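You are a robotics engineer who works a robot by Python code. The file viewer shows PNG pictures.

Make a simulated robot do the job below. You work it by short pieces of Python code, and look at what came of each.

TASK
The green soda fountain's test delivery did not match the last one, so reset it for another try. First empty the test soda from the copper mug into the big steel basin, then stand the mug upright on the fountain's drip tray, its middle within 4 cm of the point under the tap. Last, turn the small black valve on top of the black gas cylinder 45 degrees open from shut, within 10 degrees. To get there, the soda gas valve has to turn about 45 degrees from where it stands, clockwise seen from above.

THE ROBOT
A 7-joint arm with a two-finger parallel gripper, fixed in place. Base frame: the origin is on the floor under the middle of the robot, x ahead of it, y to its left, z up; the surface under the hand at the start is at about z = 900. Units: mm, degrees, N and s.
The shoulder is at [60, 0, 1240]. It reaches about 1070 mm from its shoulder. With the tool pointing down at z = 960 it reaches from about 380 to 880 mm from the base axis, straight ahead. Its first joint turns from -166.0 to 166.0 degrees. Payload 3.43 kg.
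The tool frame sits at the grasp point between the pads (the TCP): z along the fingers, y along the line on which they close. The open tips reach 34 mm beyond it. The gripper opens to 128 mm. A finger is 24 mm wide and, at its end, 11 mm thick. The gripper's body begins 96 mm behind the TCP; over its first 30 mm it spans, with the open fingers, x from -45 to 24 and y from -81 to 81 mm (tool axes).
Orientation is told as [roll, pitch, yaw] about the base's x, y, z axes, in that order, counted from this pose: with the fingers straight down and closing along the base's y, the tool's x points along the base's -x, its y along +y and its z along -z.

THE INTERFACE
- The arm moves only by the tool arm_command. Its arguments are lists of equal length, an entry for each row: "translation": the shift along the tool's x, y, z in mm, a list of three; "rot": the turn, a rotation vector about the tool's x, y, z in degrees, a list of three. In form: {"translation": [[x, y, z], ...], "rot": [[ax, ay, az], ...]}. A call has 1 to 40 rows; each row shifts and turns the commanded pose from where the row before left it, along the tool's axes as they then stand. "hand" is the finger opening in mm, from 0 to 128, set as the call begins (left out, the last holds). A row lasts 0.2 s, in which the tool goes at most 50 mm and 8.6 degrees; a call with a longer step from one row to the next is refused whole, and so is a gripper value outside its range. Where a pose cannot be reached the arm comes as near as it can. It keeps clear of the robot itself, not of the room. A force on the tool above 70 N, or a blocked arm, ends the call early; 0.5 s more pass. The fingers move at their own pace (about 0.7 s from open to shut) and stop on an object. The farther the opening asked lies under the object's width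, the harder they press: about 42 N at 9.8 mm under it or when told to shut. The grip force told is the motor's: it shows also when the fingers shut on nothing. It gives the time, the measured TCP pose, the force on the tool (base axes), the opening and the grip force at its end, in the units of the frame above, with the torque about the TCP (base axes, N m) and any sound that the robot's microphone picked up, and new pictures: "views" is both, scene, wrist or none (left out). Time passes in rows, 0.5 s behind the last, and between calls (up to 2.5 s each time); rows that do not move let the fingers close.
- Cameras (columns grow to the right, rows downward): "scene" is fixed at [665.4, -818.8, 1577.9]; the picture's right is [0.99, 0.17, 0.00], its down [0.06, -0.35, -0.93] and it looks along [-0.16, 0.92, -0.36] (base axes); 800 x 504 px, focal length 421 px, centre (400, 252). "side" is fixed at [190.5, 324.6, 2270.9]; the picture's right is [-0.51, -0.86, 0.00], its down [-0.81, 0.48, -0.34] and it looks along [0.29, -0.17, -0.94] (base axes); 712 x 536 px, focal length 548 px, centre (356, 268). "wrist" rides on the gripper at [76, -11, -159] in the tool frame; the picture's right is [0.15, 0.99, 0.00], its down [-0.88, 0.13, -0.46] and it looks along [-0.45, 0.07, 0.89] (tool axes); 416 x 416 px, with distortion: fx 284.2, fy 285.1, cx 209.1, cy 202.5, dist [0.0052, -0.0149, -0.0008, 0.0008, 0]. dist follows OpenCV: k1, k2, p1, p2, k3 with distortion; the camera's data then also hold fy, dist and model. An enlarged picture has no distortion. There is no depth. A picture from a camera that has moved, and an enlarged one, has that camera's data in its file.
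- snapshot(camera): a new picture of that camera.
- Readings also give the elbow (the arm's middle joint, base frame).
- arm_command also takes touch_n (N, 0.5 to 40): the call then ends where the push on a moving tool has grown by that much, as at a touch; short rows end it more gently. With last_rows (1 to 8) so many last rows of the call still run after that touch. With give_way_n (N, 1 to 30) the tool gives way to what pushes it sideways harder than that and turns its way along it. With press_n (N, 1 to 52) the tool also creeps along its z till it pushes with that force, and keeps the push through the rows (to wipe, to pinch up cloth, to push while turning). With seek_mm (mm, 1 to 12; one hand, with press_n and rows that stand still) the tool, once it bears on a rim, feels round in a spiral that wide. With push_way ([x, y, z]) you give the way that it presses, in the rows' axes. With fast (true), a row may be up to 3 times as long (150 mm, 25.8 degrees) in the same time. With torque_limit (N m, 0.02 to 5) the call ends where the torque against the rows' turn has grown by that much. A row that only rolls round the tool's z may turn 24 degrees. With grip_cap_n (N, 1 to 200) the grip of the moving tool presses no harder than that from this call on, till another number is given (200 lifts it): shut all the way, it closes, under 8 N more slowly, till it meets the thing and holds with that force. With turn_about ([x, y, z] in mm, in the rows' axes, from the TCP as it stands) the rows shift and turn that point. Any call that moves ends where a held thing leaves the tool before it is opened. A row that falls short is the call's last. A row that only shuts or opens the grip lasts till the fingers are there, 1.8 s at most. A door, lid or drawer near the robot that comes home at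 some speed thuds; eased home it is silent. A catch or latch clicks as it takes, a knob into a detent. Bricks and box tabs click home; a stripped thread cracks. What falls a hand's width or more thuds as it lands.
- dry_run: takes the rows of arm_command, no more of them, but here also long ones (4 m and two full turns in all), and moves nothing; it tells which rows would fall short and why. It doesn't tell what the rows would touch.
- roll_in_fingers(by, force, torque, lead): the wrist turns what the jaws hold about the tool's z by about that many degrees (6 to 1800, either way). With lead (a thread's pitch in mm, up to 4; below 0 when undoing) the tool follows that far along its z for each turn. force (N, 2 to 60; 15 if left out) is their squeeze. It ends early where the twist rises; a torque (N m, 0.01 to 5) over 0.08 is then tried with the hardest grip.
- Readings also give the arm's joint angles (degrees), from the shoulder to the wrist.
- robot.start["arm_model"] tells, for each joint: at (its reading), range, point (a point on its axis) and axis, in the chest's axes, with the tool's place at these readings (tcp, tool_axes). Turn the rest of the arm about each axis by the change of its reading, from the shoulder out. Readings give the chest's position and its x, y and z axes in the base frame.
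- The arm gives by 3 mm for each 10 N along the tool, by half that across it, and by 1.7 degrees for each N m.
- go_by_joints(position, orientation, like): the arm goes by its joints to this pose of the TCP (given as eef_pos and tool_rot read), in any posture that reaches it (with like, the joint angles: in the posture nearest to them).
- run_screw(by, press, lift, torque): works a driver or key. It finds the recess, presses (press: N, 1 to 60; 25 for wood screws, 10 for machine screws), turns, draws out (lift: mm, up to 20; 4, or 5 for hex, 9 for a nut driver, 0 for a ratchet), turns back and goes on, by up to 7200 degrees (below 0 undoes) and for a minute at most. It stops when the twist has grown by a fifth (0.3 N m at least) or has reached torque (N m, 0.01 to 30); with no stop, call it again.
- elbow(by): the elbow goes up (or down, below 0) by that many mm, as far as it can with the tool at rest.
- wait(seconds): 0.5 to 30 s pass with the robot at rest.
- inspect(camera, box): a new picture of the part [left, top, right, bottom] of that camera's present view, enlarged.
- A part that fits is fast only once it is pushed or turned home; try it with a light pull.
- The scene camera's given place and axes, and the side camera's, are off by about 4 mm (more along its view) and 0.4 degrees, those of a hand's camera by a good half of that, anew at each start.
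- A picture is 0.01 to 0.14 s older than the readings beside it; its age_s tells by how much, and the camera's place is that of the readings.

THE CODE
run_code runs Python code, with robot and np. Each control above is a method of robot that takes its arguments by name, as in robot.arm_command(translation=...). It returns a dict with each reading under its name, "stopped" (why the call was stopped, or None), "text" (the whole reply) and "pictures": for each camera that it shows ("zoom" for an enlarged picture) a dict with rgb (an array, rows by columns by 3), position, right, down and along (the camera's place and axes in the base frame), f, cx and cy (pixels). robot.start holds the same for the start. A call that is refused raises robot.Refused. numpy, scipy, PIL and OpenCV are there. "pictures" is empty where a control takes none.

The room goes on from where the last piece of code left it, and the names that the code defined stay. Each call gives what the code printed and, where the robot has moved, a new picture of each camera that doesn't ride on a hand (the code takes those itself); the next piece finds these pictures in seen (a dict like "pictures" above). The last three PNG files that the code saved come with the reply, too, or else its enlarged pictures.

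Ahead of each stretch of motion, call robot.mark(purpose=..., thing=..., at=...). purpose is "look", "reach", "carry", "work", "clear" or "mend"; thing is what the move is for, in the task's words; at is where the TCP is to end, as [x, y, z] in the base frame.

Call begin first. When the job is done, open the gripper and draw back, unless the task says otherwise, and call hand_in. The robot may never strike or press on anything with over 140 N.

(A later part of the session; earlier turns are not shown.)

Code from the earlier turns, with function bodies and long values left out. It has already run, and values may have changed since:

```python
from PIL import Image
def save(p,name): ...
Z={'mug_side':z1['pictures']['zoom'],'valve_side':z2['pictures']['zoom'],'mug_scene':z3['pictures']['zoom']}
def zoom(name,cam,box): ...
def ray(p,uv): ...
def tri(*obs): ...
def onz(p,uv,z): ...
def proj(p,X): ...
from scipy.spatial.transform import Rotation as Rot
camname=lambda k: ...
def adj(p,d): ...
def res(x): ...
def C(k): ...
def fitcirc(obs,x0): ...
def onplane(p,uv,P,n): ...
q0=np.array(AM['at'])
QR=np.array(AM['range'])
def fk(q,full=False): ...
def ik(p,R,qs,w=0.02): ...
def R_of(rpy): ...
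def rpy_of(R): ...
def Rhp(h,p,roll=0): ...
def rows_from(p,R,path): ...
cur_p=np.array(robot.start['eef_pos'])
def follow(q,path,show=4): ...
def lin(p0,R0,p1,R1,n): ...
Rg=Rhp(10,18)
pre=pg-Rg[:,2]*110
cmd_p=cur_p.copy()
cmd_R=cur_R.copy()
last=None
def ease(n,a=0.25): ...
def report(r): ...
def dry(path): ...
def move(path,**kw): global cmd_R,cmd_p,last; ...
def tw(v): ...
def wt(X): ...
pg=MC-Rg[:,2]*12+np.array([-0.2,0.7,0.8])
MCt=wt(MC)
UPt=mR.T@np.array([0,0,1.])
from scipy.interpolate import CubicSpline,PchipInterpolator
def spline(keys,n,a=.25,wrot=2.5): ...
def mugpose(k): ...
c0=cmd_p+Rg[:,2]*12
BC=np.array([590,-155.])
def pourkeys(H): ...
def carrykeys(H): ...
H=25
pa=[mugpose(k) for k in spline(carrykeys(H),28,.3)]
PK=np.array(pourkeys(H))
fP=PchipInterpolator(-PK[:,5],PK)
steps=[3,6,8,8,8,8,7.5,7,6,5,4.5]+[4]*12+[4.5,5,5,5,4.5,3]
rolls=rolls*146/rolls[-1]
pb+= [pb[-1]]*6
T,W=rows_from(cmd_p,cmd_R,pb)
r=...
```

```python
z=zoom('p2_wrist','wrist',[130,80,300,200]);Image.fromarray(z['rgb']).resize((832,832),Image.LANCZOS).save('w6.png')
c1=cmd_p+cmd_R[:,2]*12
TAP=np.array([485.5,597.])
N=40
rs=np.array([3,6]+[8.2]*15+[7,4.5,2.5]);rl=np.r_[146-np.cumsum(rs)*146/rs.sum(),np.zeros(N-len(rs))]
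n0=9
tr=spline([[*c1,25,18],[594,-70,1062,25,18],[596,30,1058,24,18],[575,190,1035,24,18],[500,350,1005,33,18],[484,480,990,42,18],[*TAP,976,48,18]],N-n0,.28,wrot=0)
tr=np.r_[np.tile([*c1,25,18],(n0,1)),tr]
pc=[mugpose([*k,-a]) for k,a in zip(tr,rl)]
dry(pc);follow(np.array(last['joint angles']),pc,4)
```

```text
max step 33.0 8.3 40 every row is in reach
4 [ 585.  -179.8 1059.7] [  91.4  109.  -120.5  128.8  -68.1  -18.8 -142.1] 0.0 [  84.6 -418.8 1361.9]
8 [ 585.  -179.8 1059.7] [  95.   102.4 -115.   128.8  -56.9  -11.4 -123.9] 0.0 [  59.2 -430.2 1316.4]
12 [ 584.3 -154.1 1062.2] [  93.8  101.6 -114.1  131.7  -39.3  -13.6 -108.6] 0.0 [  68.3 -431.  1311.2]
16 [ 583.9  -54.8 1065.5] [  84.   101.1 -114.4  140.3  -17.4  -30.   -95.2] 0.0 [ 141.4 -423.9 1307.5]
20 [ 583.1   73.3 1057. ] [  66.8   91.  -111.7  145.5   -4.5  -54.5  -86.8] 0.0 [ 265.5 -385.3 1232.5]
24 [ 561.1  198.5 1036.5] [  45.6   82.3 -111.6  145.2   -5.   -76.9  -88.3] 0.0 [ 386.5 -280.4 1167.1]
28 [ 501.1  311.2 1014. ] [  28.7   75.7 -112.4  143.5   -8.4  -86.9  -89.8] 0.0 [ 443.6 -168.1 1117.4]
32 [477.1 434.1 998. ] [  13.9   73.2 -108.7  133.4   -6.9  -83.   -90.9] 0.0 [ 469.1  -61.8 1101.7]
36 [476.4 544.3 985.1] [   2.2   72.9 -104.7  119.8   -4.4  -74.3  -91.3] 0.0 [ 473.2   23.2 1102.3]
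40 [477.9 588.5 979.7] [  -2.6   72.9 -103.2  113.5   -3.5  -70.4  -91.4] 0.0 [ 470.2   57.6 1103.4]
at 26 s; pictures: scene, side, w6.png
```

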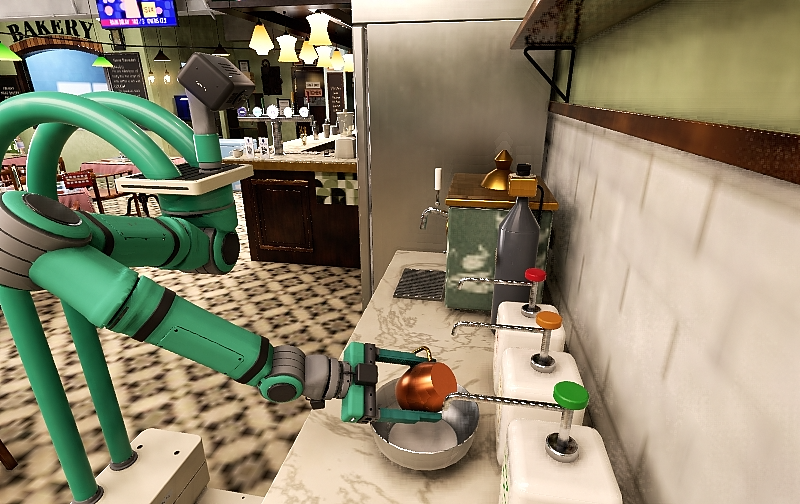

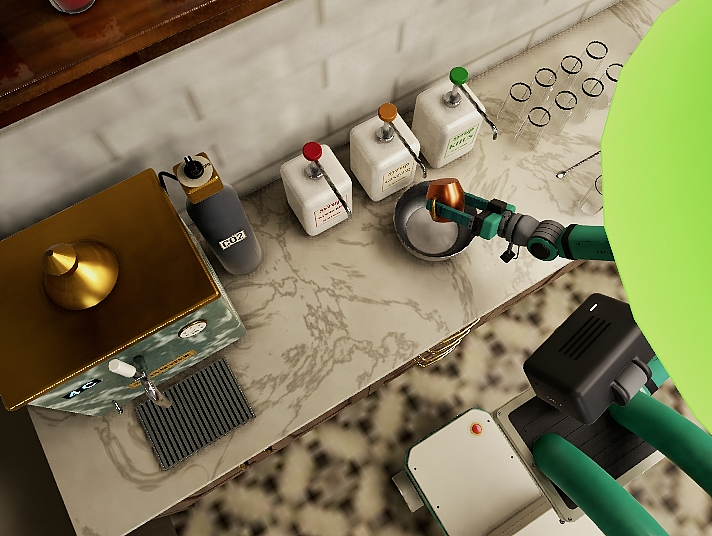

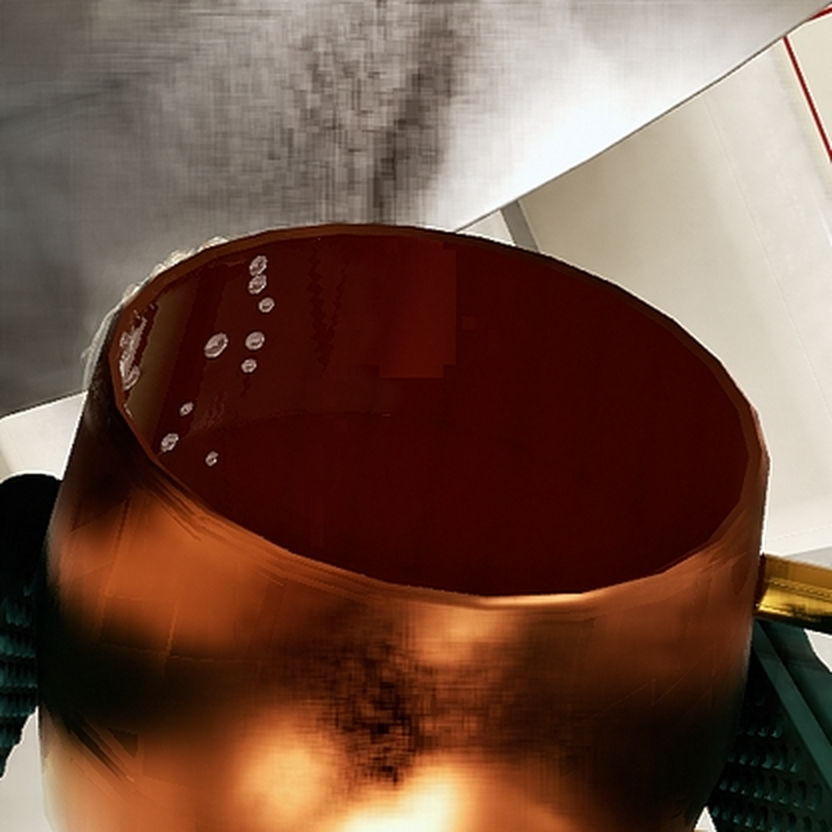

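```python
def sim(q,path,sub=4,w=np.ones(7),show=0):
    q=np.array(q,float);out=[]
    p0,R0=fk(q)
    for i,(p1,R1) in enumerate(path):
        for p,R in lin(p0,R0,p1,R1,sub):
            for it in range(2):
                a,b,P,A=fk(q,1);J=np.r_[np.cross(A,a-P).T/1000,A.T]*w
                e=np.r_[(p-a)/1000,Rot.from_matrix(R@b.T).as_rotvec()]
                q=np.clip(q+np.degrees(w*(J.T@np.linalg.solve(J@J.T+1e-5*np.eye(6),e))),QR[:,0],QR[:,1])
        p0,R0=p1,R1;out.append(q)
        if show and((i+1)%show==0 or i==len(path)-1):print(i+1,np.array(p1),q,fk(q,1)[2][3])
    return np.array(out)
qa=[6.3,97.5,-128.3,113.4,9.9,-85.1,-51.9]
print(sim(qa,pa)[-1],'actual [97.9, 95.2, -108.2, 122.9, -37.1, -0.2, -58.7]')
print(sim([97.9,95.2,-108.2,122.9,-37.1,-0.2,-58.7],pb)[-1],'actual',last['joint angles'])
sim(last['joint angles'],pc,show=4);
```

```text
[  82.7  120.2 -132.9  123.   -82.7  -32.1    1.2] actual [97.9, 95.2, -108.2, 122.9, -37.1, -0.2, -58.7]
[  86.6  115.6 -127.2  128.8  -72.   -27.1 -159.8] actual [87.8, 114.3, -125.5, 128.6, -72.2, -24.9, -160.1]
4 [ 585.  -179.8 1059.7] [  91.2  109.3 -120.8  128.8  -68.4  -19.2 -141.6] [  85.9 -418.1 1363.9]
8 [ 585.  -179.8 1059.7] [  94.8  102.8 -115.3  128.8  -58.   -11.8 -122.7] [  60.5 -429.7 1319.1]
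12 [ 584.3 -154.1 1062.2] [  93.6  101.9 -114.4  131.7  -40.4  -13.8 -107.3] [  69.4 -430.6 1313.5]
16 [ 583.9  -54.8 1065.5] [  83.7  101.7 -114.8  140.3  -18.4  -30.2  -93.8] [ 143.3 -422.8 1311.8]
20 [ 583.1   73.3 1057. ] [  66.5   91.8 -112.1  145.5   -5.1  -54.6  -85.6] [ 267.6 -384.2 1238.4]
24 [ 561.1  198.5 1036.5] [  45.3   83.2 -112.   145.2   -5.   -77.   -87.2] [ 388.9 -279.2 1173.5]
28 [ 501.1  311.2 1014. ] [  28.4   76.5 -112.7  143.5   -8.2  -87.1  -88.8] [ 446.1 -166.5 1123.5]
32 [477.1 434.1 998. ] [  13.6   73.9 -109.   133.4   -6.8  -83.2  -89.9] [ 471.1  -60.3 1107. ]
36 [476.4 544.3 985.1] [   2.    73.5 -105.1  119.8   -4.3  -74.3  -90.5] [ 474.6   24.4 1106.8]
40 [477.9 588.5 979.7] [  -2.7   73.5 -103.6  113.5   -3.4  -70.5  -90.6] [ 471.4   58.7 1107.6]
at 26 s; pictures: none, as the robot has not moved
```

```python
MID=QR.mean(1);HALF=(QR[:,1]-QR[:,0])/2
def sim2(q,path,k,pw,sub=2,dt=.2,tail=2,lw=0):
    q=np.array(q,float);out=[];p0,R0=fk(q)
    for i,(p1,R1) in enumerate(list(path)+[path[-1]]*tail):
        for p,R in lin(p0,R0,p1,R1,sub):
            for it in range(2):
                x=(q-MID)/HALF;w=1/np.sqrt(1+lw*np.abs(x)**8)
                a,b,P,A=fk(q,1);J=np.r_[np.cross(A,a-P).T/1000,A.T];Jw=J*w
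                e=np.r_[(p-a)/1000,Rot.from_matrix(R@b.T).as_rotvec()]
                Ji=w[:,None]*(Jw.T@np.linalg.inv(Jw@Jw.T+1e-6*np.eye(6)))
                g=-k*dt/sub*np.sign(x)*np.abs(x)**pw*(it==0)
                q=np.clip(q+np.degrees(Ji@e)+g-Ji@(J@g),QR[:,0],QR[:,1])
        p0,R0=p1,R1;out.append(q)
    return np.array(out)
pA=[(cur_p+(pre-cur_p)*s+np.array([15,-25,0])*np.sin(np.pi*s),Rhp(10*s,90-72*s,180*(1-s))) for s in ease(29,.18)]
qs=[q0,[4.4,102.8,-128.5,130.7,14.7,-99.5,-46.0],[6.4,97.5,-128.3,113.5,9.9,-85.1,-51.8],[97.9,95.2,-108.2,122.9,-37.1,-0.2,-58.7],last['joint angles']]
segs=[pA,lin(pre,Rg,pg,Rg,22),pa,pb]
ez=lambda q:fk(np.array(q),1)[2][3][2]
for k,pw,lw in[(0,1,0),(2,1,0),(5,1,0),(5,5,0),(15,5,0),(15,9,0),(0,1,5),(0,1,30)]:
    er=[round(ez(sim2(qs[i],segs[i],k,pw,lw=lw)[-1])-ez(qs[i+1])) for i in range(4)]
    o=sim2(qs[-1],pc,k,pw,lw=lw)
    print(k,pw,lw,er,[round(ez(q)) for q in o[3::4]])
```

```text
0 1 0 [-3, 18, 167, 8] [1364, 1320, 1314, 1313, 1240, 1175, 1125, 1108, 1108, 1109]
2 1 0 [-11, 5, 125, 2] [1363, 1318, 1313, 1311, 1237, 1171, 1120, 1102, 1101, 1101]
5 1 0 [-23, -14, 4, -8] [1360, 1316, 1311, 1309, 1234, 1166, 1114, 1095, 1092, 1091]
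5 5 0 [-6, -3, 67, 0] [1363, 1318, 1313, 1310, 1235, 1168, 1117, 1099, 1099, 1099]
15 5 0 [-15, -40, 0, -9] [1360, 1316, 1311, 1307, 1227, 1157, 1104, 1085, 1084, 1084]
15 9 0 [-3, -13, 2, -2] [1362, 1317, 1312, 1309, 1232, 1165, 1114, 1097, 1097, 1097]
0 1 5 [-44, 12, 103, 14] [1347, 1301, 1293, 1273, 1184, 1118, 1071, 1059, 1065, 1069]
0 1 30 [-135, 4, 77, 18] [1334, 1286, 1267, 1181, 1006, 935, 901, 900, 919, 929]
at 26 s; pictures: none, as the robot has not moved
```

```python
robot.mark(purpose='carry',thing='copper mug to the drip tray',at=[*pc[-1][0][:2],961.])
r=move(pc,views='wrist')
Z['t_wrist']=r['pictures']['wrist']
Image.fromarray(Z['t_wrist']['rgb']).resize((832,832),Image.LANCZOS).save('w7.png')
save(zoom('t_scene','scene',[350,190,510,320]),'t_scene.png')
save(zoom('t_side','side',[100,340,280,480]),'t_side.png')
```

```text
{'t': 34.1, 'stopped': None, 'eef_pos': [477.7, 588.0, 978.2], 'tool_rot': [0.0, 71.7, -132.0], 'force': [0.1, -0.5, -1.7], 'wrist_torque': [-0.04, 0.03, 0.0], 'gripper_width': 90.9, 'grasp_force': 41.2, 'joint angles': [-2.7, 73.7, -103.7, 113.5, -3.1, -70.6, -90.5], 'elbow': [471.3, 59.0, 1108.0]}
err [-0.2 -0.5 -1.5] [-0.2  0.2  0. ]
at 34 s; pictures: scene, side, w7.png, t_scene.png, t_side.png
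```

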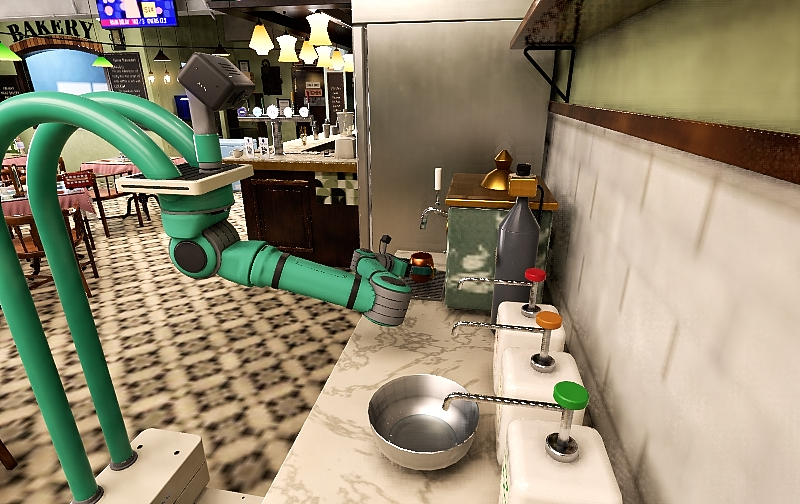

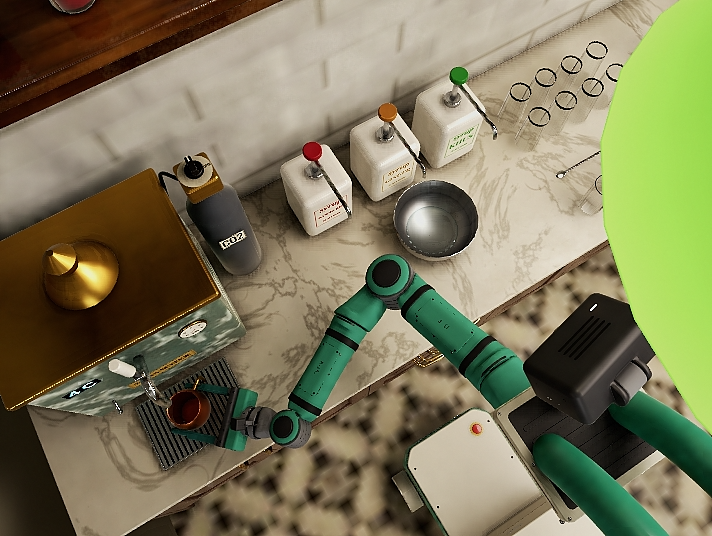

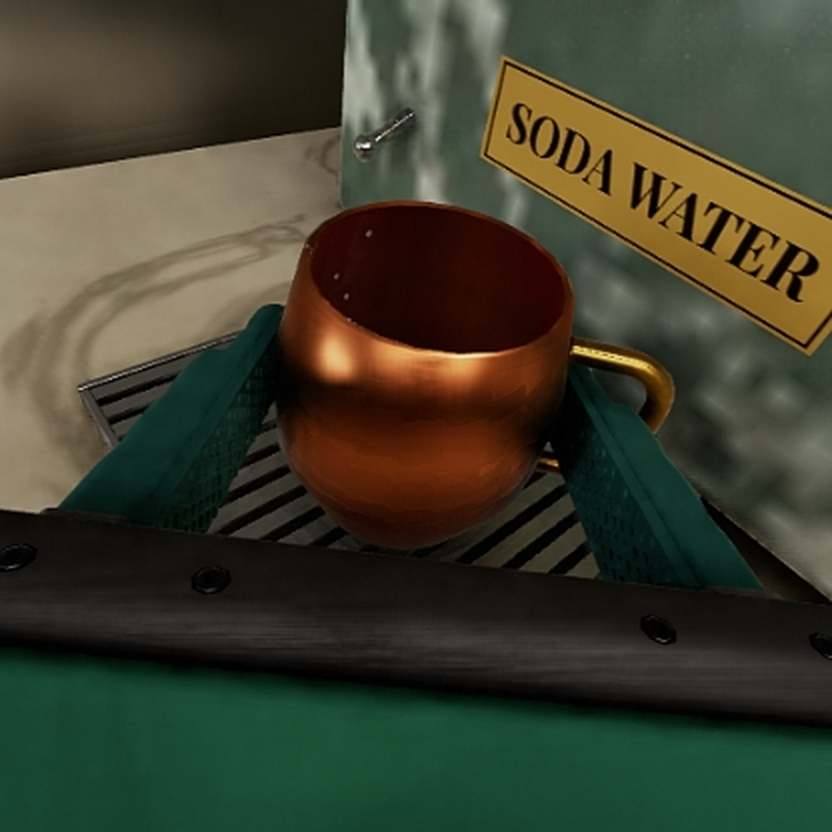

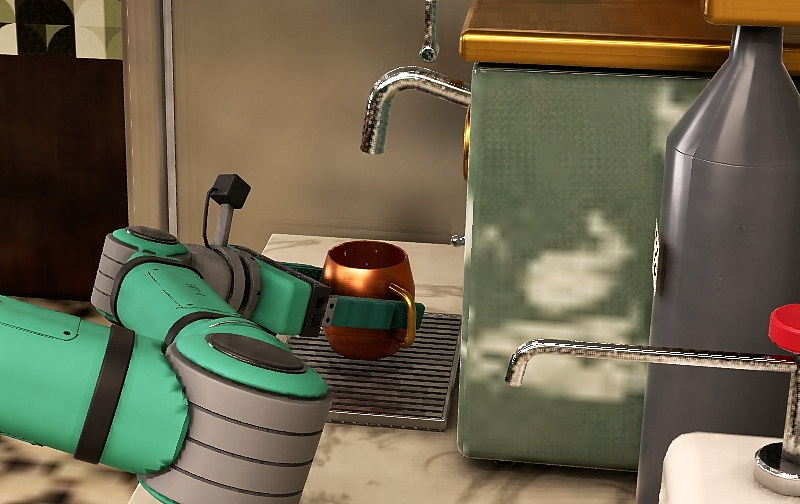

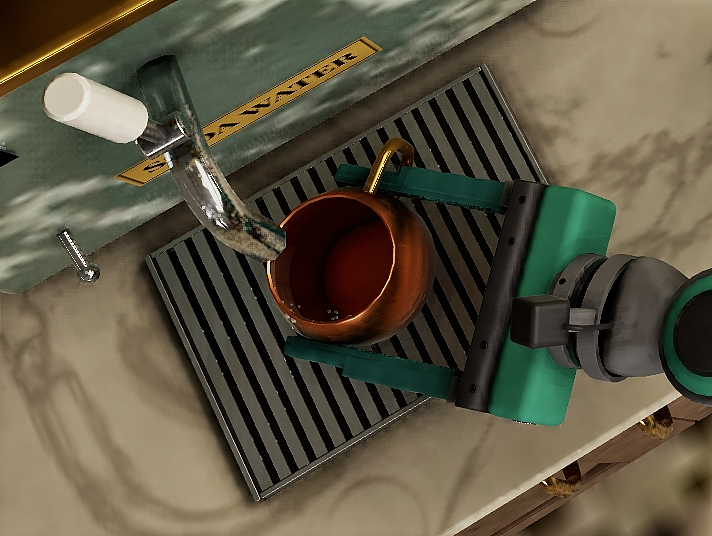

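```python
a=tri((C('t_side'),(332,256)),(C('t_scene'),(365,254)));b=tri((C('t_side'),(274,250)),(C('t_scene'),(371,151)))
print('rim',a,'tap',b)
if np.linalg.norm(a[0][:2]-b[0][:2])<8:
    path=lin(cmd_p,cmd_R,cmd_p+[0,0,-9],cmd_R,2)+lin(cmd_p+[0,0,-9],cmd_R,cmd_p+[0,0,-27],cmd_R,9)
    r=move(path,touch_n=3,views='none')
    save(zoom('t2_scene','scene',[380,235,470,310]),'t_scene.png')
```

```text
rim (array([ 484.2,  591.2, 1018.1]), [1.9, 1.9]) tap (array([ 483.5,  596.6, 1116.4]), [1.9, 1.9])
{'t': 36.1, 'stopped': "stopped in row 7: the force on the tool changed by as much as was asked; the commanded pose now lies on the row's line, as far along as the tool got", 'eef_pos': [477.1, 588.3, 963.9], 'tool_rot': [0.4, 71.9, -131.9], 'force': [0.8, -0.6, -0.5], 'wrist_torque': [-0.02, -0.05, -0.02], 'gripper_width': 90.9, 'grasp_force': 41.7, 'joint angles': [-2.7, 72.5, -104.8, 112.6, -4.9, -70.0, -89.9], 'elbow': [469.3, 58.4, 1099.6]}
t: 36.1
eef_pos: [477.1, 588.3, 963.9]
tool_rot: [0.4, 71.9, -131.9]
force: [0.8, -0.6, -0.5]
wrist_torque: [-0.02, -0.05, -0.02]
gripper_width: 90.9
grasp_force: 41.7
joint angles: [-2.7, 72.5, -104.8, 112.6, -4.9, -70.0, -89.9]
elbow: [469.3, 58.4, 1099.6]
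joints allow a turn about the tool's z of: [340.0, -140.0]
chest position: [59.6, -0.4, 1239.9]
chest axes: [[1.0, 0.0, 0.0001], [0.0, 1.0, 0.0], [-0.0001, 0.0, 1.0]]
stopped in row 7: the force on the tool changed by as much as was asked; the commanded pose now lies on the row's line, as far along as the tool got
err [0. 0. 0.] [0. 0. 0.]
at 36 s; pictures: scene, side, t_scene.png
```

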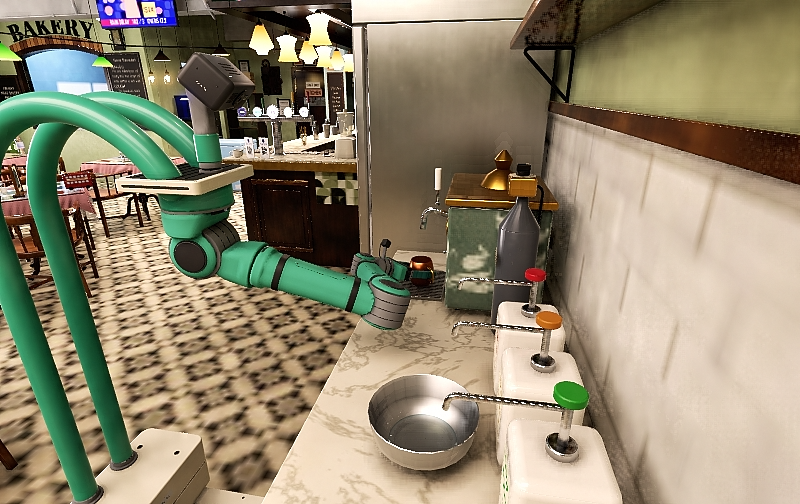

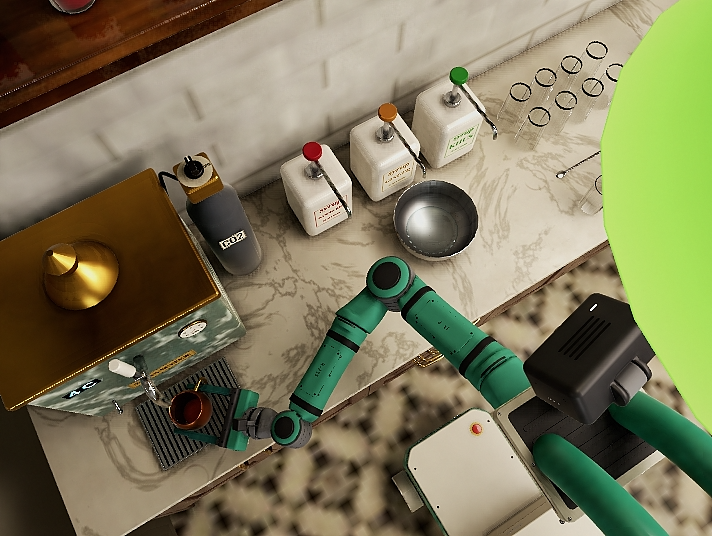

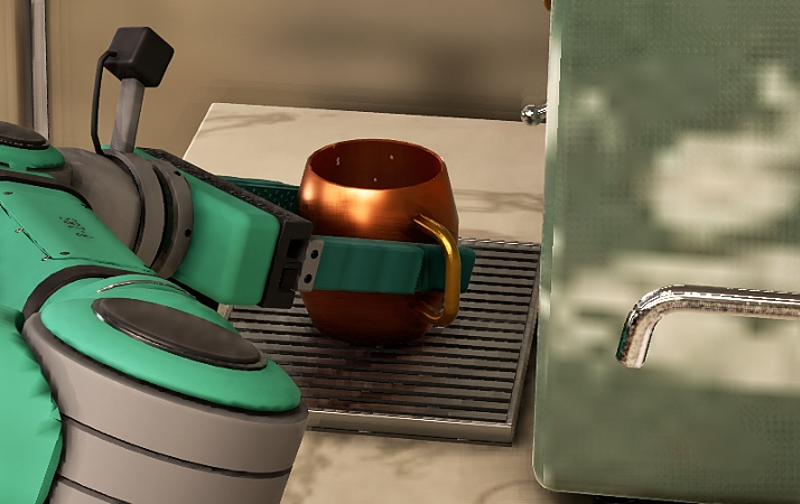

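```python
pr=cmd_p-cmd_R[:,2]*98
path=[(cmd_p,cmd_R)]*3+[(cmd_p+(pr-cmd_p)*s,cmd_R) for s in ease(9,.45)]
robot.mark(purpose='clear',thing='copper mug',at=pr.tolist())
r=move(path,hand=104,views='wrist')
Z['r_wrist']=r['pictures']['wrist']
Image.fromarray(Z['r_wrist']['rgb']).resize((832,832),Image.LANCZOS).save('w8.png')
save(zoom('v2_scene','scene',[495,150,550,200]),'v2_scene.png')
save(zoom('t3_side','side',[100,340,280,480]),'t_side.png')
```

```text
{'t': 39.0, 'stopped': None, 'eef_pos': [415.5, 518.8, 995.6], 'tool_rot': [0.4, 71.9, -131.9], 'force': [0.3, 0.3, 0.1], 'wrist_torque': [-0.01, 0.02, 0.05], 'gripper_width': 103.5, 'grasp_force': 0.2, 'joint angles': [2.3, 72.7, -106.8, 129.2, -5.7, -81.8, -91.2], 'elbow': [473.0, 22.9, 1099.7]}
err [ 1.1 -0.6  1.3] [0. 0. 0.]
at 39 s; pictures: scene, side, w8.png, v2_scene.png, t_side.png
```

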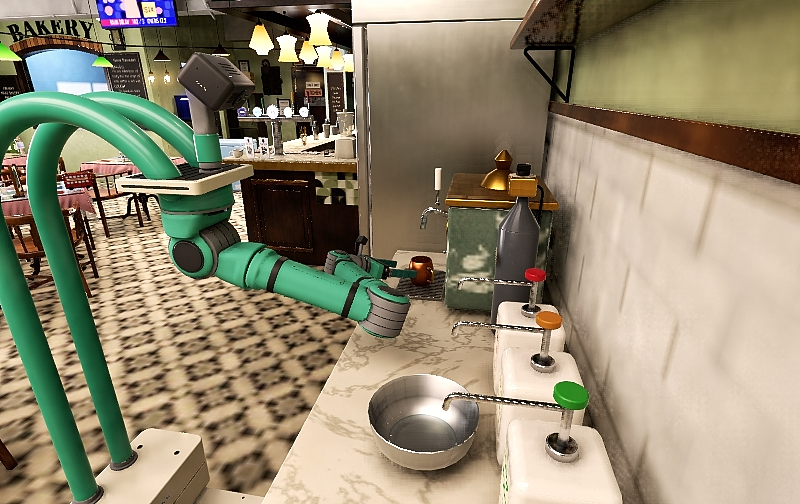

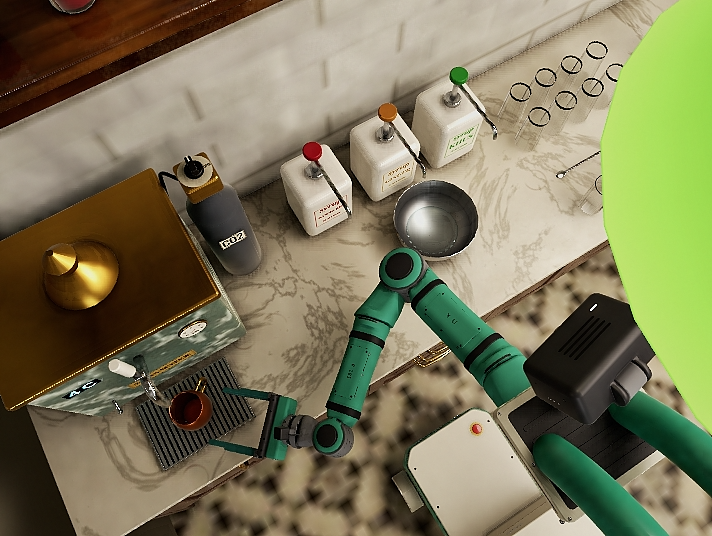

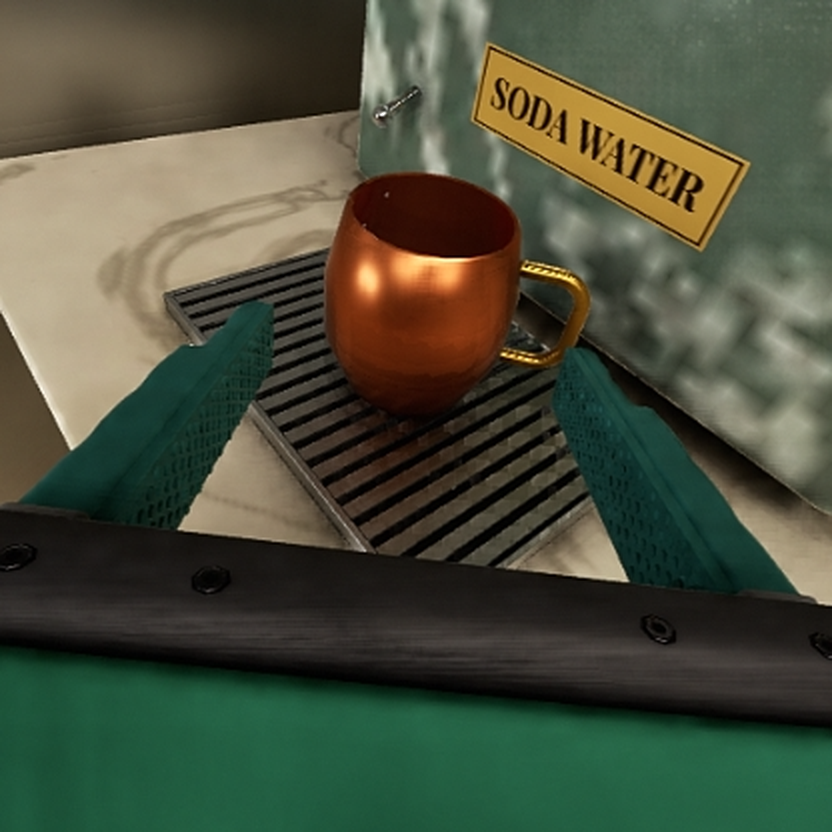

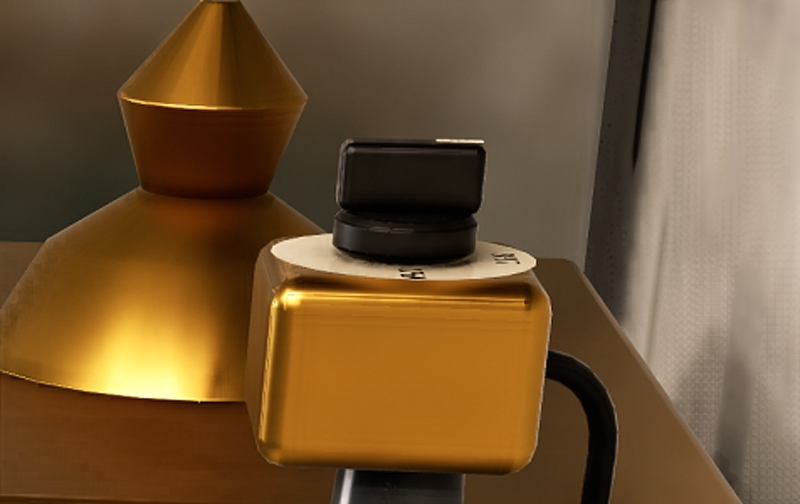

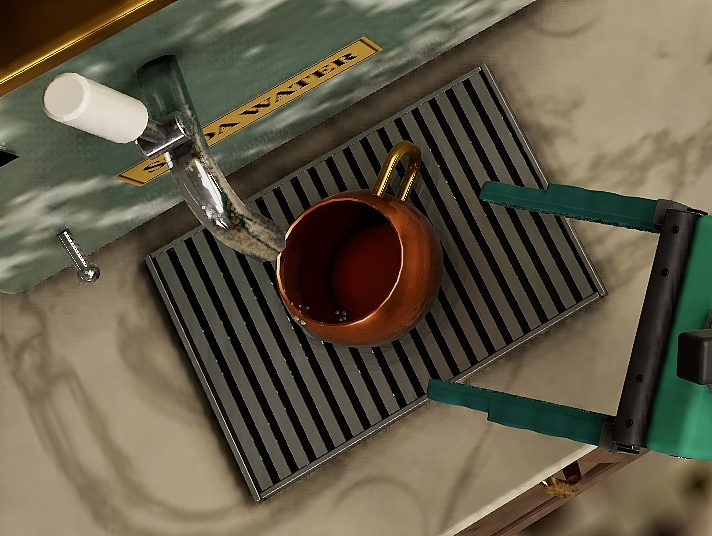

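```python
for uv in[(340,143),(485,144),(338,205),(478,213),(333,222),(478,226),(271,253),(536,262)]:
    print(uv,onplane(C('v2_scene'),uv,[0,318,0],np.array([0,1,0])))
for uv in[(233,135),(265,122),(277,217),(309,203)]:print(uv,onz(C('valve_side'),uv,1400))
V=np.array([781.,318.2,1400.])
TH=28
def vpose(h,back=0,V_=None):
    V_=V if V_ is None else V_
    R=Rhp(h,TH);f=np.array([np.cos(np.radians(h)),np.sin(np.radians(h)),0])
    tip=V_+f*10+np.array([0,0,-15.5+12*np.cos(np.radians(TH))])
    return tip-R[:,2]*(34+back),R
pv,Rv=vpose(0,50);print(pv,vpose(0)[0])
keys=[[*cmd_p,48,18,0],[440,450,1120,32,20,0],[520,365,1300,16,24,0],[620,325,1425,4,27,0],[*pv,0,TH,0]]
pd=[(k[:3],Rhp(*k[3:])) for k in spline(keys,22,.3,wrot=1)]
pe=[vpose(0,b) for b in(25,0)]+[vpose(-h) for h in range(5,56,5)]
dry(pd+pe)
o=sim2(last['joint angles'],pd+pe,15,9,tail=0)
for (p,R),q in list(zip(pd+pe,o))[1::3]:
    P=fk(q,1)[2];print(p,q,P[3],P[5])
```

```text
(340, 143) [ 762.7  318.  1398.6]
(485, 144) [ 798.7  318.  1399.5]
(338, 205) [ 763.8  318.  1382.7]
(478, 213) [ 798.9  318.  1381.8]
(333, 222) [ 763.   318.  1378.3]
(478, 226) [ 799.2  318.  1378.5]
(271, 253) [ 748.1  318.  1369.7]
(536, 262) [ 814.6  318.  1369.8]
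(233, 135) [ 796.9  323.3 1400. ]
(265, 122) [ 796.1  313.  1400. ]
(277, 217) [ 764.4  323.8 1400. ]
(309, 203) [ 763.8  313.5 1400. ]
[ 716.8  318.2 1434.5] [ 761.   318.2 1411.1]
max step 40.6 5.0 35 every row is in reach
[ 416.2  510.9 1009. ] [   2.2   73.1 -105.2  130.6   -4.3  -85.1  -91.6] [ 473.5   23.1 1103.2] [ 250.3  339.6 1087.4]
[ 429.   472.8 1076.9] [  1.5  75.8 -96.2 136.    4.3 -99.1 -93.2] [ 480.9   28.6 1129.5] [ 239.6  330.3 1159.6]
[ 455.8  425.3 1168.4] [   1.7   80.9  -81.9  138.4   17.9 -111.7  -95.2] [ 490.7   27.1 1177.1] [ 247.5  317.8 1258.2]
[ 497.7  381.3 1260.1] [   4.4   88.4  -68.9  134.6   32.2 -115.   -97.1] [ 496.2    4.1 1242.5] [ 279.9  304.1 1358.4]
[ 550.3  347.4 1353.9] [   8.    99.   -61.5  123.7   44.2 -115.   -98.6] [ 486.7  -24.6 1327.2] [ 327.6  302.6 1460.6]
[ 621.2  324.8 1425.3] [   9.6  105.8  -59.7  108.2   47.7 -111.9 -104.5] [ 472.5  -34.8 1377.8] [ 398.1  309.5 1539.3]
[ 697.8  318.6 1434.2] [   9.5  106.8  -62.9   96.3   45.7 -104.9 -109.3] [ 470.8  -32.5 1383.1] [ 475.9  316.5 1551.5]
[ 738.9  318.2 1422.8] [   9.1  105.9  -65.1   91.    44.1 -100.1 -111.4] [ 473.7  -29.6 1375.3] [ 517.3  318.2 1540.6]
[ 761.3  321.7 1411.1] [   3.9  106.9  -69.9   83.    40.4 -104.  -106.8] [ 473.2    9.4 1379.5] [ 543.   360.2 1528.9]
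[ 762.9  326.7 1411.1] [  -4.6  109.1  -75.5   70.8   37.5 -112.  -100.9] [ 462.5   71.6 1392.1] [ 562.   420.3 1528.9]
[ 765.7  331.1 1411.1] [ -15.   110.8  -82.4   52.5   35.3 -115.   -97.6] [ 439.8  143.3 1399.3] [ 595.8  473.6 1528.9]
[ 769.5  334.6 1411.1] [ -25.4  111.3  -89.9   32.2   33.1 -115.   -96.5] [ 408.   209.8 1398.3] [ 627.   503.3 1525.1]
at 39 s; pictures: scene, side
```

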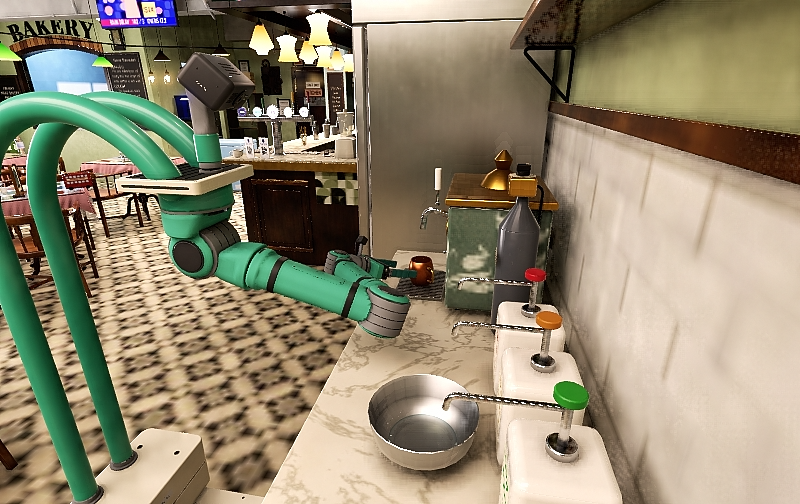

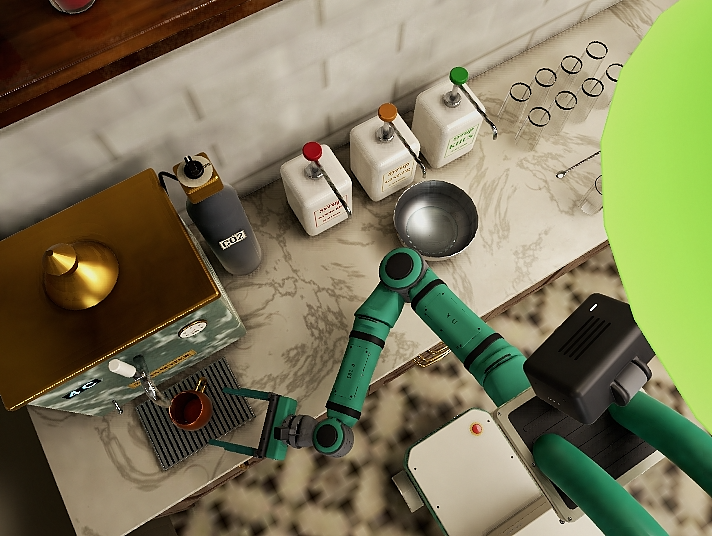

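```python
for TH in(20,16):
    pv,Rv=vpose(0,50)
    keys=[[*cmd_p,48,18,0],[452,465,1120,39,16,0],[525,385,1295,26,15,0],[620,332,1405,10,TH-2,0],[*pv,0,TH,0]]
    pd=[(k[:3],Rhp(*k[3:])) for k in spline(keys,22,.3,wrot=1)]
    pe=[vpose(0,b) for b in(25,0)]+[vpose(-h) for h in range(5,51,5)]
    dry(pd+pe)
    o=sim2(last['joint angles'],pd+pe,15,9,tail=0)
    for (p,R),q in list(zip(pd+pe,o))[0::3]:
        P=fk(q,1)[2];print(p,q,P[3],P[5])
    def bd(X,lo,hi):return np.linalg.norm(np.maximum(0,np.maximum(lo-X,X-hi)))
    G=[np.array([x,y,z]) for x,y,z in[(12,30,34),(12,-30,34),(-12,30,34),(-12,-30,34),(24,80,-96),(24,-80,-96),(-45,80,-96),(-45,-80,-96),(96,-11,-150)]]
    print('fountain',min(bd(p+R@g,np.array([570,388,900]),np.array([900,810,1282])) for p,R in pd for g in G),'tap',min(bd(p+R@g,np.array([470,582,1110]),np.array([600,612,1340])) for p,R in pd for g in G))
```

```text
max step 37.3 5.0 34 every row is in reach
[415.3 517.9 998.1] [   2.4   72.8 -106.6  129.4   -5.8  -82.1  -91.2] [ 472.6   21.5 1100.2] [ 254.7  341.1 1075.3]
[ 429.4  496.  1049.3] [   3.7   75.5 -101.6  133.4   -1.3  -87.4  -92.6] [ 480.1   12.  1123.5] [ 257.   328.9 1122.4]
[ 457.5  457.9 1135.9] [  6.   80.8 -91.3 137.7   8.3 -95.  -94.8] [ 490.4   -5.  1169.7] [ 266.9  309.7 1204.5]
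[ 491.4  416.7 1226.9] [  9.1  86.9 -79.  138.2  20.  -99.8 -97.4] [ 494.9  -29.4 1224. ] [ 285.4  289.3 1292.7]
[ 535.   377.2 1311.8] [  11.8   92.9  -68.6  133.5   29.9 -102.9 -100.5] [ 491.6  -51.9 1277.1] [ 314.   277.8 1377.2]
[ 597.9  339.3 1391.9] [  12.8   99.7  -62.   121.3   37.3 -105.9 -104.3] [ 482.3  -59.4 1332. ] [ 364.7  284.5 1466.6]
[ 674.   321.9 1420.7] [  11.7  103.1  -63.6  107.2   37.  -104.4 -106.8] [ 477.7  -49.8 1355.8] [ 437.5  306.3 1503.4]
[ 712.1  318.2 1424.5] [  10.4  104.   -65.5  100.1   36.1 -102.6 -107.7] [ 477.1  -39.6 1361.4] [ 476.2  318.2 1510.3]
[ 759.1  320.1 1407.4] [   7.7  103.4  -69.4   91.9   32.6 -100.4 -107.1] [ 480.5  -18.6 1354.7] [ 524.2  340.7 1493.2]
[ 760.4  325.7 1407.4] [  -0.8  106.   -74.7   80.9   29.5 -110.4 -101.5] [ 473.9   44.6 1370.2] [ 538.7  406.4 1493.2]
[ 763.   330.8 1407.4] [ -10.4  108.   -80.7   64.9   27.6 -115.   -97.9] [ 457.2  112.9 1380.4] [ 569.7  466.2 1493.3]
[ 766.9  335.  1407.4] [ -23.3  109.6  -90.1   39.5   27.8 -115.   -96.8] [ 419.7  199.1 1385.4] [ 615.1  515.9 1493.4]
fountain 11.15469442290789 tap 65.76542290676034
max step 37.6 5.0 34 every row is in reach
[415.3 517.9 998. ] [   2.4   72.8 -106.6  129.4   -5.8  -82.1  -91.2] [ 472.6   21.6 1100.2] [ 254.7  341.1 1075.3]
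[ 429.3  496.1 1049. ] [   3.7   75.5 -101.6  133.4   -1.3  -87.4  -92.6] [ 480.1   12.  1123.4] [ 257.   328.9 1122.2]
[ 457.3  458.2 1135.3] [  6.   80.8 -91.4 137.6   8.2 -94.9 -94.8] [ 490.4   -4.8 1169.3] [ 266.8  309.8 1203.9]
[ 491.   417.1 1225.9] [  9.   86.8 -79.1 138.2  20.2 -99.8 -97.4] [ 494.9  -29.  1223.5] [ 285.3  289.6 1292.4]
[ 534.1  377.8 1310.5] [  11.8   92.8  -68.9  133.7   29.5 -102.8 -100.4] [ 491.6  -51.8 1276.2] [ 313.2  277.7 1375. ]
[ 596.4  340.  1392. ] [  13.3   99.4  -63.4  123.    33.8 -105.1 -103.5] [ 482.4  -62.8 1329.1] [ 359.6  283.2 1453.1]
[ 672.1  322.1 1416.5] [  12.5  102.2  -65.5  110.1   32.4 -103.6 -105.3] [ 478.9  -55.3 1348.7] [ 430.1  305.7 1481.1]
[ 710.3  318.2 1419.2] [  11.1  103.   -67.1  103.    31.8 -102.1 -106.1] [ 478.9  -44.9 1353.3] [ 469.   318.2 1488.4]
[ 758.4  320.2 1405.4] [   8.3  102.6  -70.8   94.4   28.5  -99.9 -105.7] [ 482.1  -23.3 1347.8] [ 518.   341.2 1474.6]
[ 759.7  326.  1405.4] [  -0.4  105.1  -75.8   83.2   25.5 -110.5 -100.9] [ 476.5   41.7 1362.7] [ 533.   408.5 1474.6]
[ 762.4  331.2 1405.4] [  -9.9  107.   -81.7   67.1   23.8 -115.   -97.7] [ 460.4  110.6 1372.8] [ 564.6  469.7 1474.6]
[ 766.4  335.6 1405.4] [ -22.5  108.6  -90.9   42.4   24.7 -115.   -96.4] [ 424.8  194.8 1378.3] [ 611.   520.8 1474.7]
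fountain 10.506038896408805 tap 65.87333182341405
at 39 s; pictures: scene, side
```

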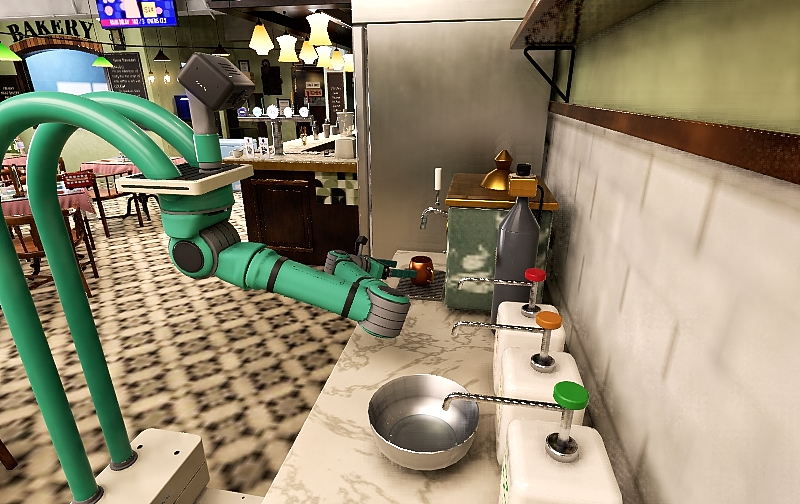

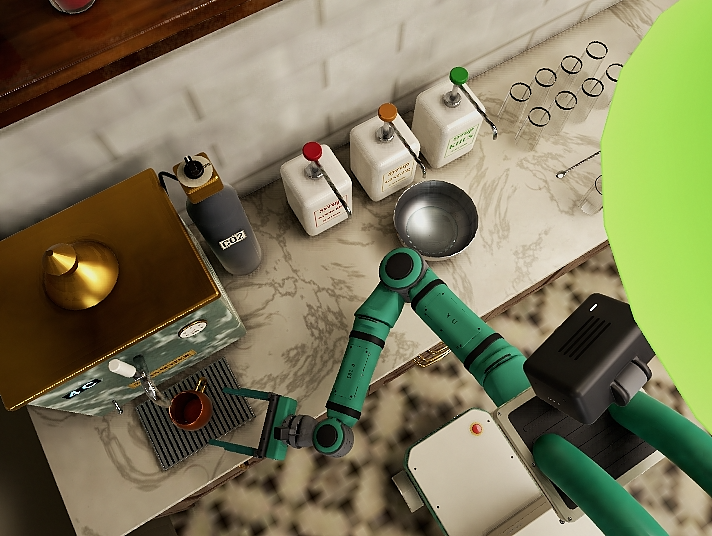

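```python
for TH in(20,28,35,42):
    pv,Rv=vpose(0,50)
    keys=[[*cmd_p,48,18,0],[445,455,1130,39,16,0],[505,375,1310,27,16,0],[610,330,1420,11,TH-5,0],[*pv,0,TH,0]]
    pd=[(k[:3],Rhp(*k[3:])) for k in spline(keys,22,.3,wrot=1)]
    pe=[vpose(0,b) for b in(25,0)]+[vpose(-h) for h in range(4,49,4)]
    print('TH',TH,'fountain',min(bd(p+R@g,np.array([570,388,900]),np.array([900,810,1282])) for p,R in pd for g in G).round())
    o=sim2(last['joint angles'],pd,15,9,tail=0);print('q6 min',o[:,5].min())
    follow(o[-1],pe,2)
```

```text
TH 20 fountain 37.0
q6 min -106.02513461985298
2 [ 759.1  318.2 1407.4] [  10.2  102.2  -67.6   94.6   33.8  -96.6 -109.7] 0.0 [ 481.2  -38.3 1347. ]
4 [ 759.3  321.3 1407.4] [   6.   103.8  -70.2   90.1   31.7 -102.7 -106. ] 0.0 [ 480.2   -5.9 1357.1]
6 [ 759.9  324.3 1407.4] [   1.4  105.1  -72.9   84.3   29.8 -108.2 -103.1] 0.0 [ 477.    28.  1364.8]
8 [ 760.9  327.1 1407.4] [  -3.4  106.1  -75.5   77.2   28.1 -112.8 -100.9] 0.0 [ 471.5   63.1 1370.2]
10 [ 762.4  329.8 1407.4] [  -8.   109.3  -82.    68.6   31.3 -115.   -96.7] 0.0 [ 458.5   96.3 1388.9]
12 [ 764.2  332.3 1407.4] [ -13.8  113.5  -92.8   58.    39.1 -115.   -92. ] 0.0 [ 437.8  134.2 1411.6]
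14 [ 766.3  334.5 1407.4] [ -21.5  114.3 -101.5   44.    42.6 -115.   -91.7] 0.0 [ 416.9  183.  1411.2]
TH 28 fountain 36.0
q6 min -107.56751657586115
2 [ 761.   318.2 1411.1] [   8.5  103.9  -65.3   88.7   41.7  -98.2 -113.2] 0.0 [ 478.4  -25.7 1360.8]
4 [ 761.2  321.  1411.1] [   4.6  105.5  -68.    84.3   39.4 -103.5 -108.8] 0.0 [ 476.2    4.2 1370.7]
6 [ 761.8  323.7 1411.1] [   0.3  106.8  -70.7   78.7   37.4 -108.3 -105.2] 0.0 [ 472.1   36.  1378.4]
8 [ 762.7  326.3 1411.1] [  -4.4  107.8  -73.4   71.8   35.5 -112.4 -102.4] 0.0 [ 465.7   69.6 1384.1]
10 [ 764.   328.8 1411.1] [  -9.2  109.5  -77.7   63.2   35.5 -115.   -99.4] 0.0 [ 454.8  104.  1393.5]
12 [ 765.7  331.1 1411.1] [ -14.8  113.   -87.2   52.5   41.1 -115.   -95.4] 0.0 [ 435.3  140.8 1411.9]
14 [ 767.6  333.1 1411.1] [ -22.8  113.2  -93.3   37.4   40.8 -115.   -96. ] 0.0 [ 413.   192.4 1409.1]
TH 35 fountain 35.0
q6 min -109.34773602989262
2 [ 763.1  318.2 1413.8] [   6.7  105.5  -63.8   82.4   48.1  -99.7 -116.5] 0.0 [ 475.1  -12.6 1373.4]
4 [ 763.3  320.7 1413.8] [   3.1  107.   -66.5   78.3   45.7 -104.2 -111.5] 0.0 [ 472.    14.9 1382.7]
6 [ 763.8  323.1 1413.8] [  -1.   108.3  -69.2   72.9   43.6 -108.4 -107.4] 0.0 [ 467.1   44.7 1390.1]
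8 [ 764.7  325.5 1413.8] [  -5.5  109.4  -72.    66.1   41.5 -112.  -104.2] 0.0 [ 460.    76.9 1395.9]
10 [ 765.9  327.7 1413.8] [ -10.6  110.2  -74.9   57.6   39.4 -114.8 -101.8] 0.0 [ 449.9  112.1 1400.2]
12 [ 767.3  329.7 1413.8] [ -16.3  112.7  -82.2   46.5   41.9 -115.   -98.8] 0.0 [ 431.4  149.9 1412.7]
14 [ 769.1  331.5 1413.8] [ -25.4  112.9  -86.9   29.2   39.1 -113.9 -100.1] 0.0 [ 403.2  207.3 1411.4]
TH 42 fountain 34.0
q6 min -111.28858994241854
2 [ 765.7  318.2 1416.2] [   4.6  107.3  -63.1   75.2   53.9 -101.3 -119.9] 0.0 [ 470.9    2.9 1386.5]
4 [ 765.9  320.3 1416.2] [   1.2  108.7  -65.7   71.2   51.5 -105.  -114.6] 0.0 [ 466.8   28.  1394.8]
6 [ 766.3  322.4 1416.2] [  -2.6  109.9  -68.3   66.    49.3 -108.5 -110.2] 0.0 [ 461.2   55.8 1401.7]
8 [ 767.1  324.4 1416.2] [  -7.   110.9  -71.1   59.3   47.2 -111.5 -106.6] 0.0 [ 453.4   86.6 1407.3]
10 [ 768.1  326.3 1416.2] [ -12.1  111.8  -74.    50.8   44.8 -113.8 -103.9] 0.0 [ 442.1  121.2 1411.9]
12 [ 769.3  328.  1416.2] [ -18.5  112.7  -77.3   39.    42.1 -114.7 -102.7] 0.0 [ 424.1  163.3 1415.9]
14 [ 770.8  329.5 1416.2] [ -32.7  114.1  -83.1   11.6   36.8 -108.6 -107.1] 1.1 [ 370.2  246.7 1422. ]
at 39 s; pictures: none, as the robot has not moved
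```

```python
TH=30
pv,Rv=vpose(0,50)
keys=[[*cmd_p,48,18,0],[445,455,1130,39,16,0],[505,375,1310,27,16,0],[610,330,1420,11,TH-5,0],[*pv,0,TH,0]]
pd=[(k[:3],Rhp(*k[3:])) for k in spline(keys,22,.3,wrot=1)]
pe=[vpose(0,b) for b in(25,0)]+[vpose(-h) for h in range(4,53,4)]
dry(pd+pe)
robot.mark(purpose='reach',thing='soda gas valve',at=vpose(0)[0].tolist())
r=move(pd,hand=32,views='wrist')
Z['v_wrist']=r['pictures']['wrist']
Image.fromarray(Z['v_wrist']['rgb']).resize((832,832),Image.LANCZOS).save('w9.png')
z=zoom('v3_wrist','wrist',[150,90,280,220]);Image.fromarray(z['rgb']).resize((832,832),Image.LANCZOS).save('w10.png')
save(zoom('v3_scene','scene',[465,130,555,200]),'v3_scene.png')
```

```text
max step 39.4 4.7 37 every row is in reach
{'t': 43.9, 'stopped': None, 'eef_pos': [721.8, 317.2, 1437.6], 'tool_rot': [0.3, 59.9, -179.6], 'force': [0.3, 1.0, 0.4], 'wrist_torque': [-0.03, -0.01, -0.03], 'gripper_width': 32.2, 'grasp_force': 0.1, 'joint angles': [9.6, 109.3, -65.3, 90.7, 49.6, -101.1, -110.4], 'elbow': [465.9, -29.8, 1401.2]}
err [ 3.5 -1.   0.7] [-0.2  0.1  0.1]
at 44 s; pictures: scene, side, w9.png, w10.png, v3_scene.png
```

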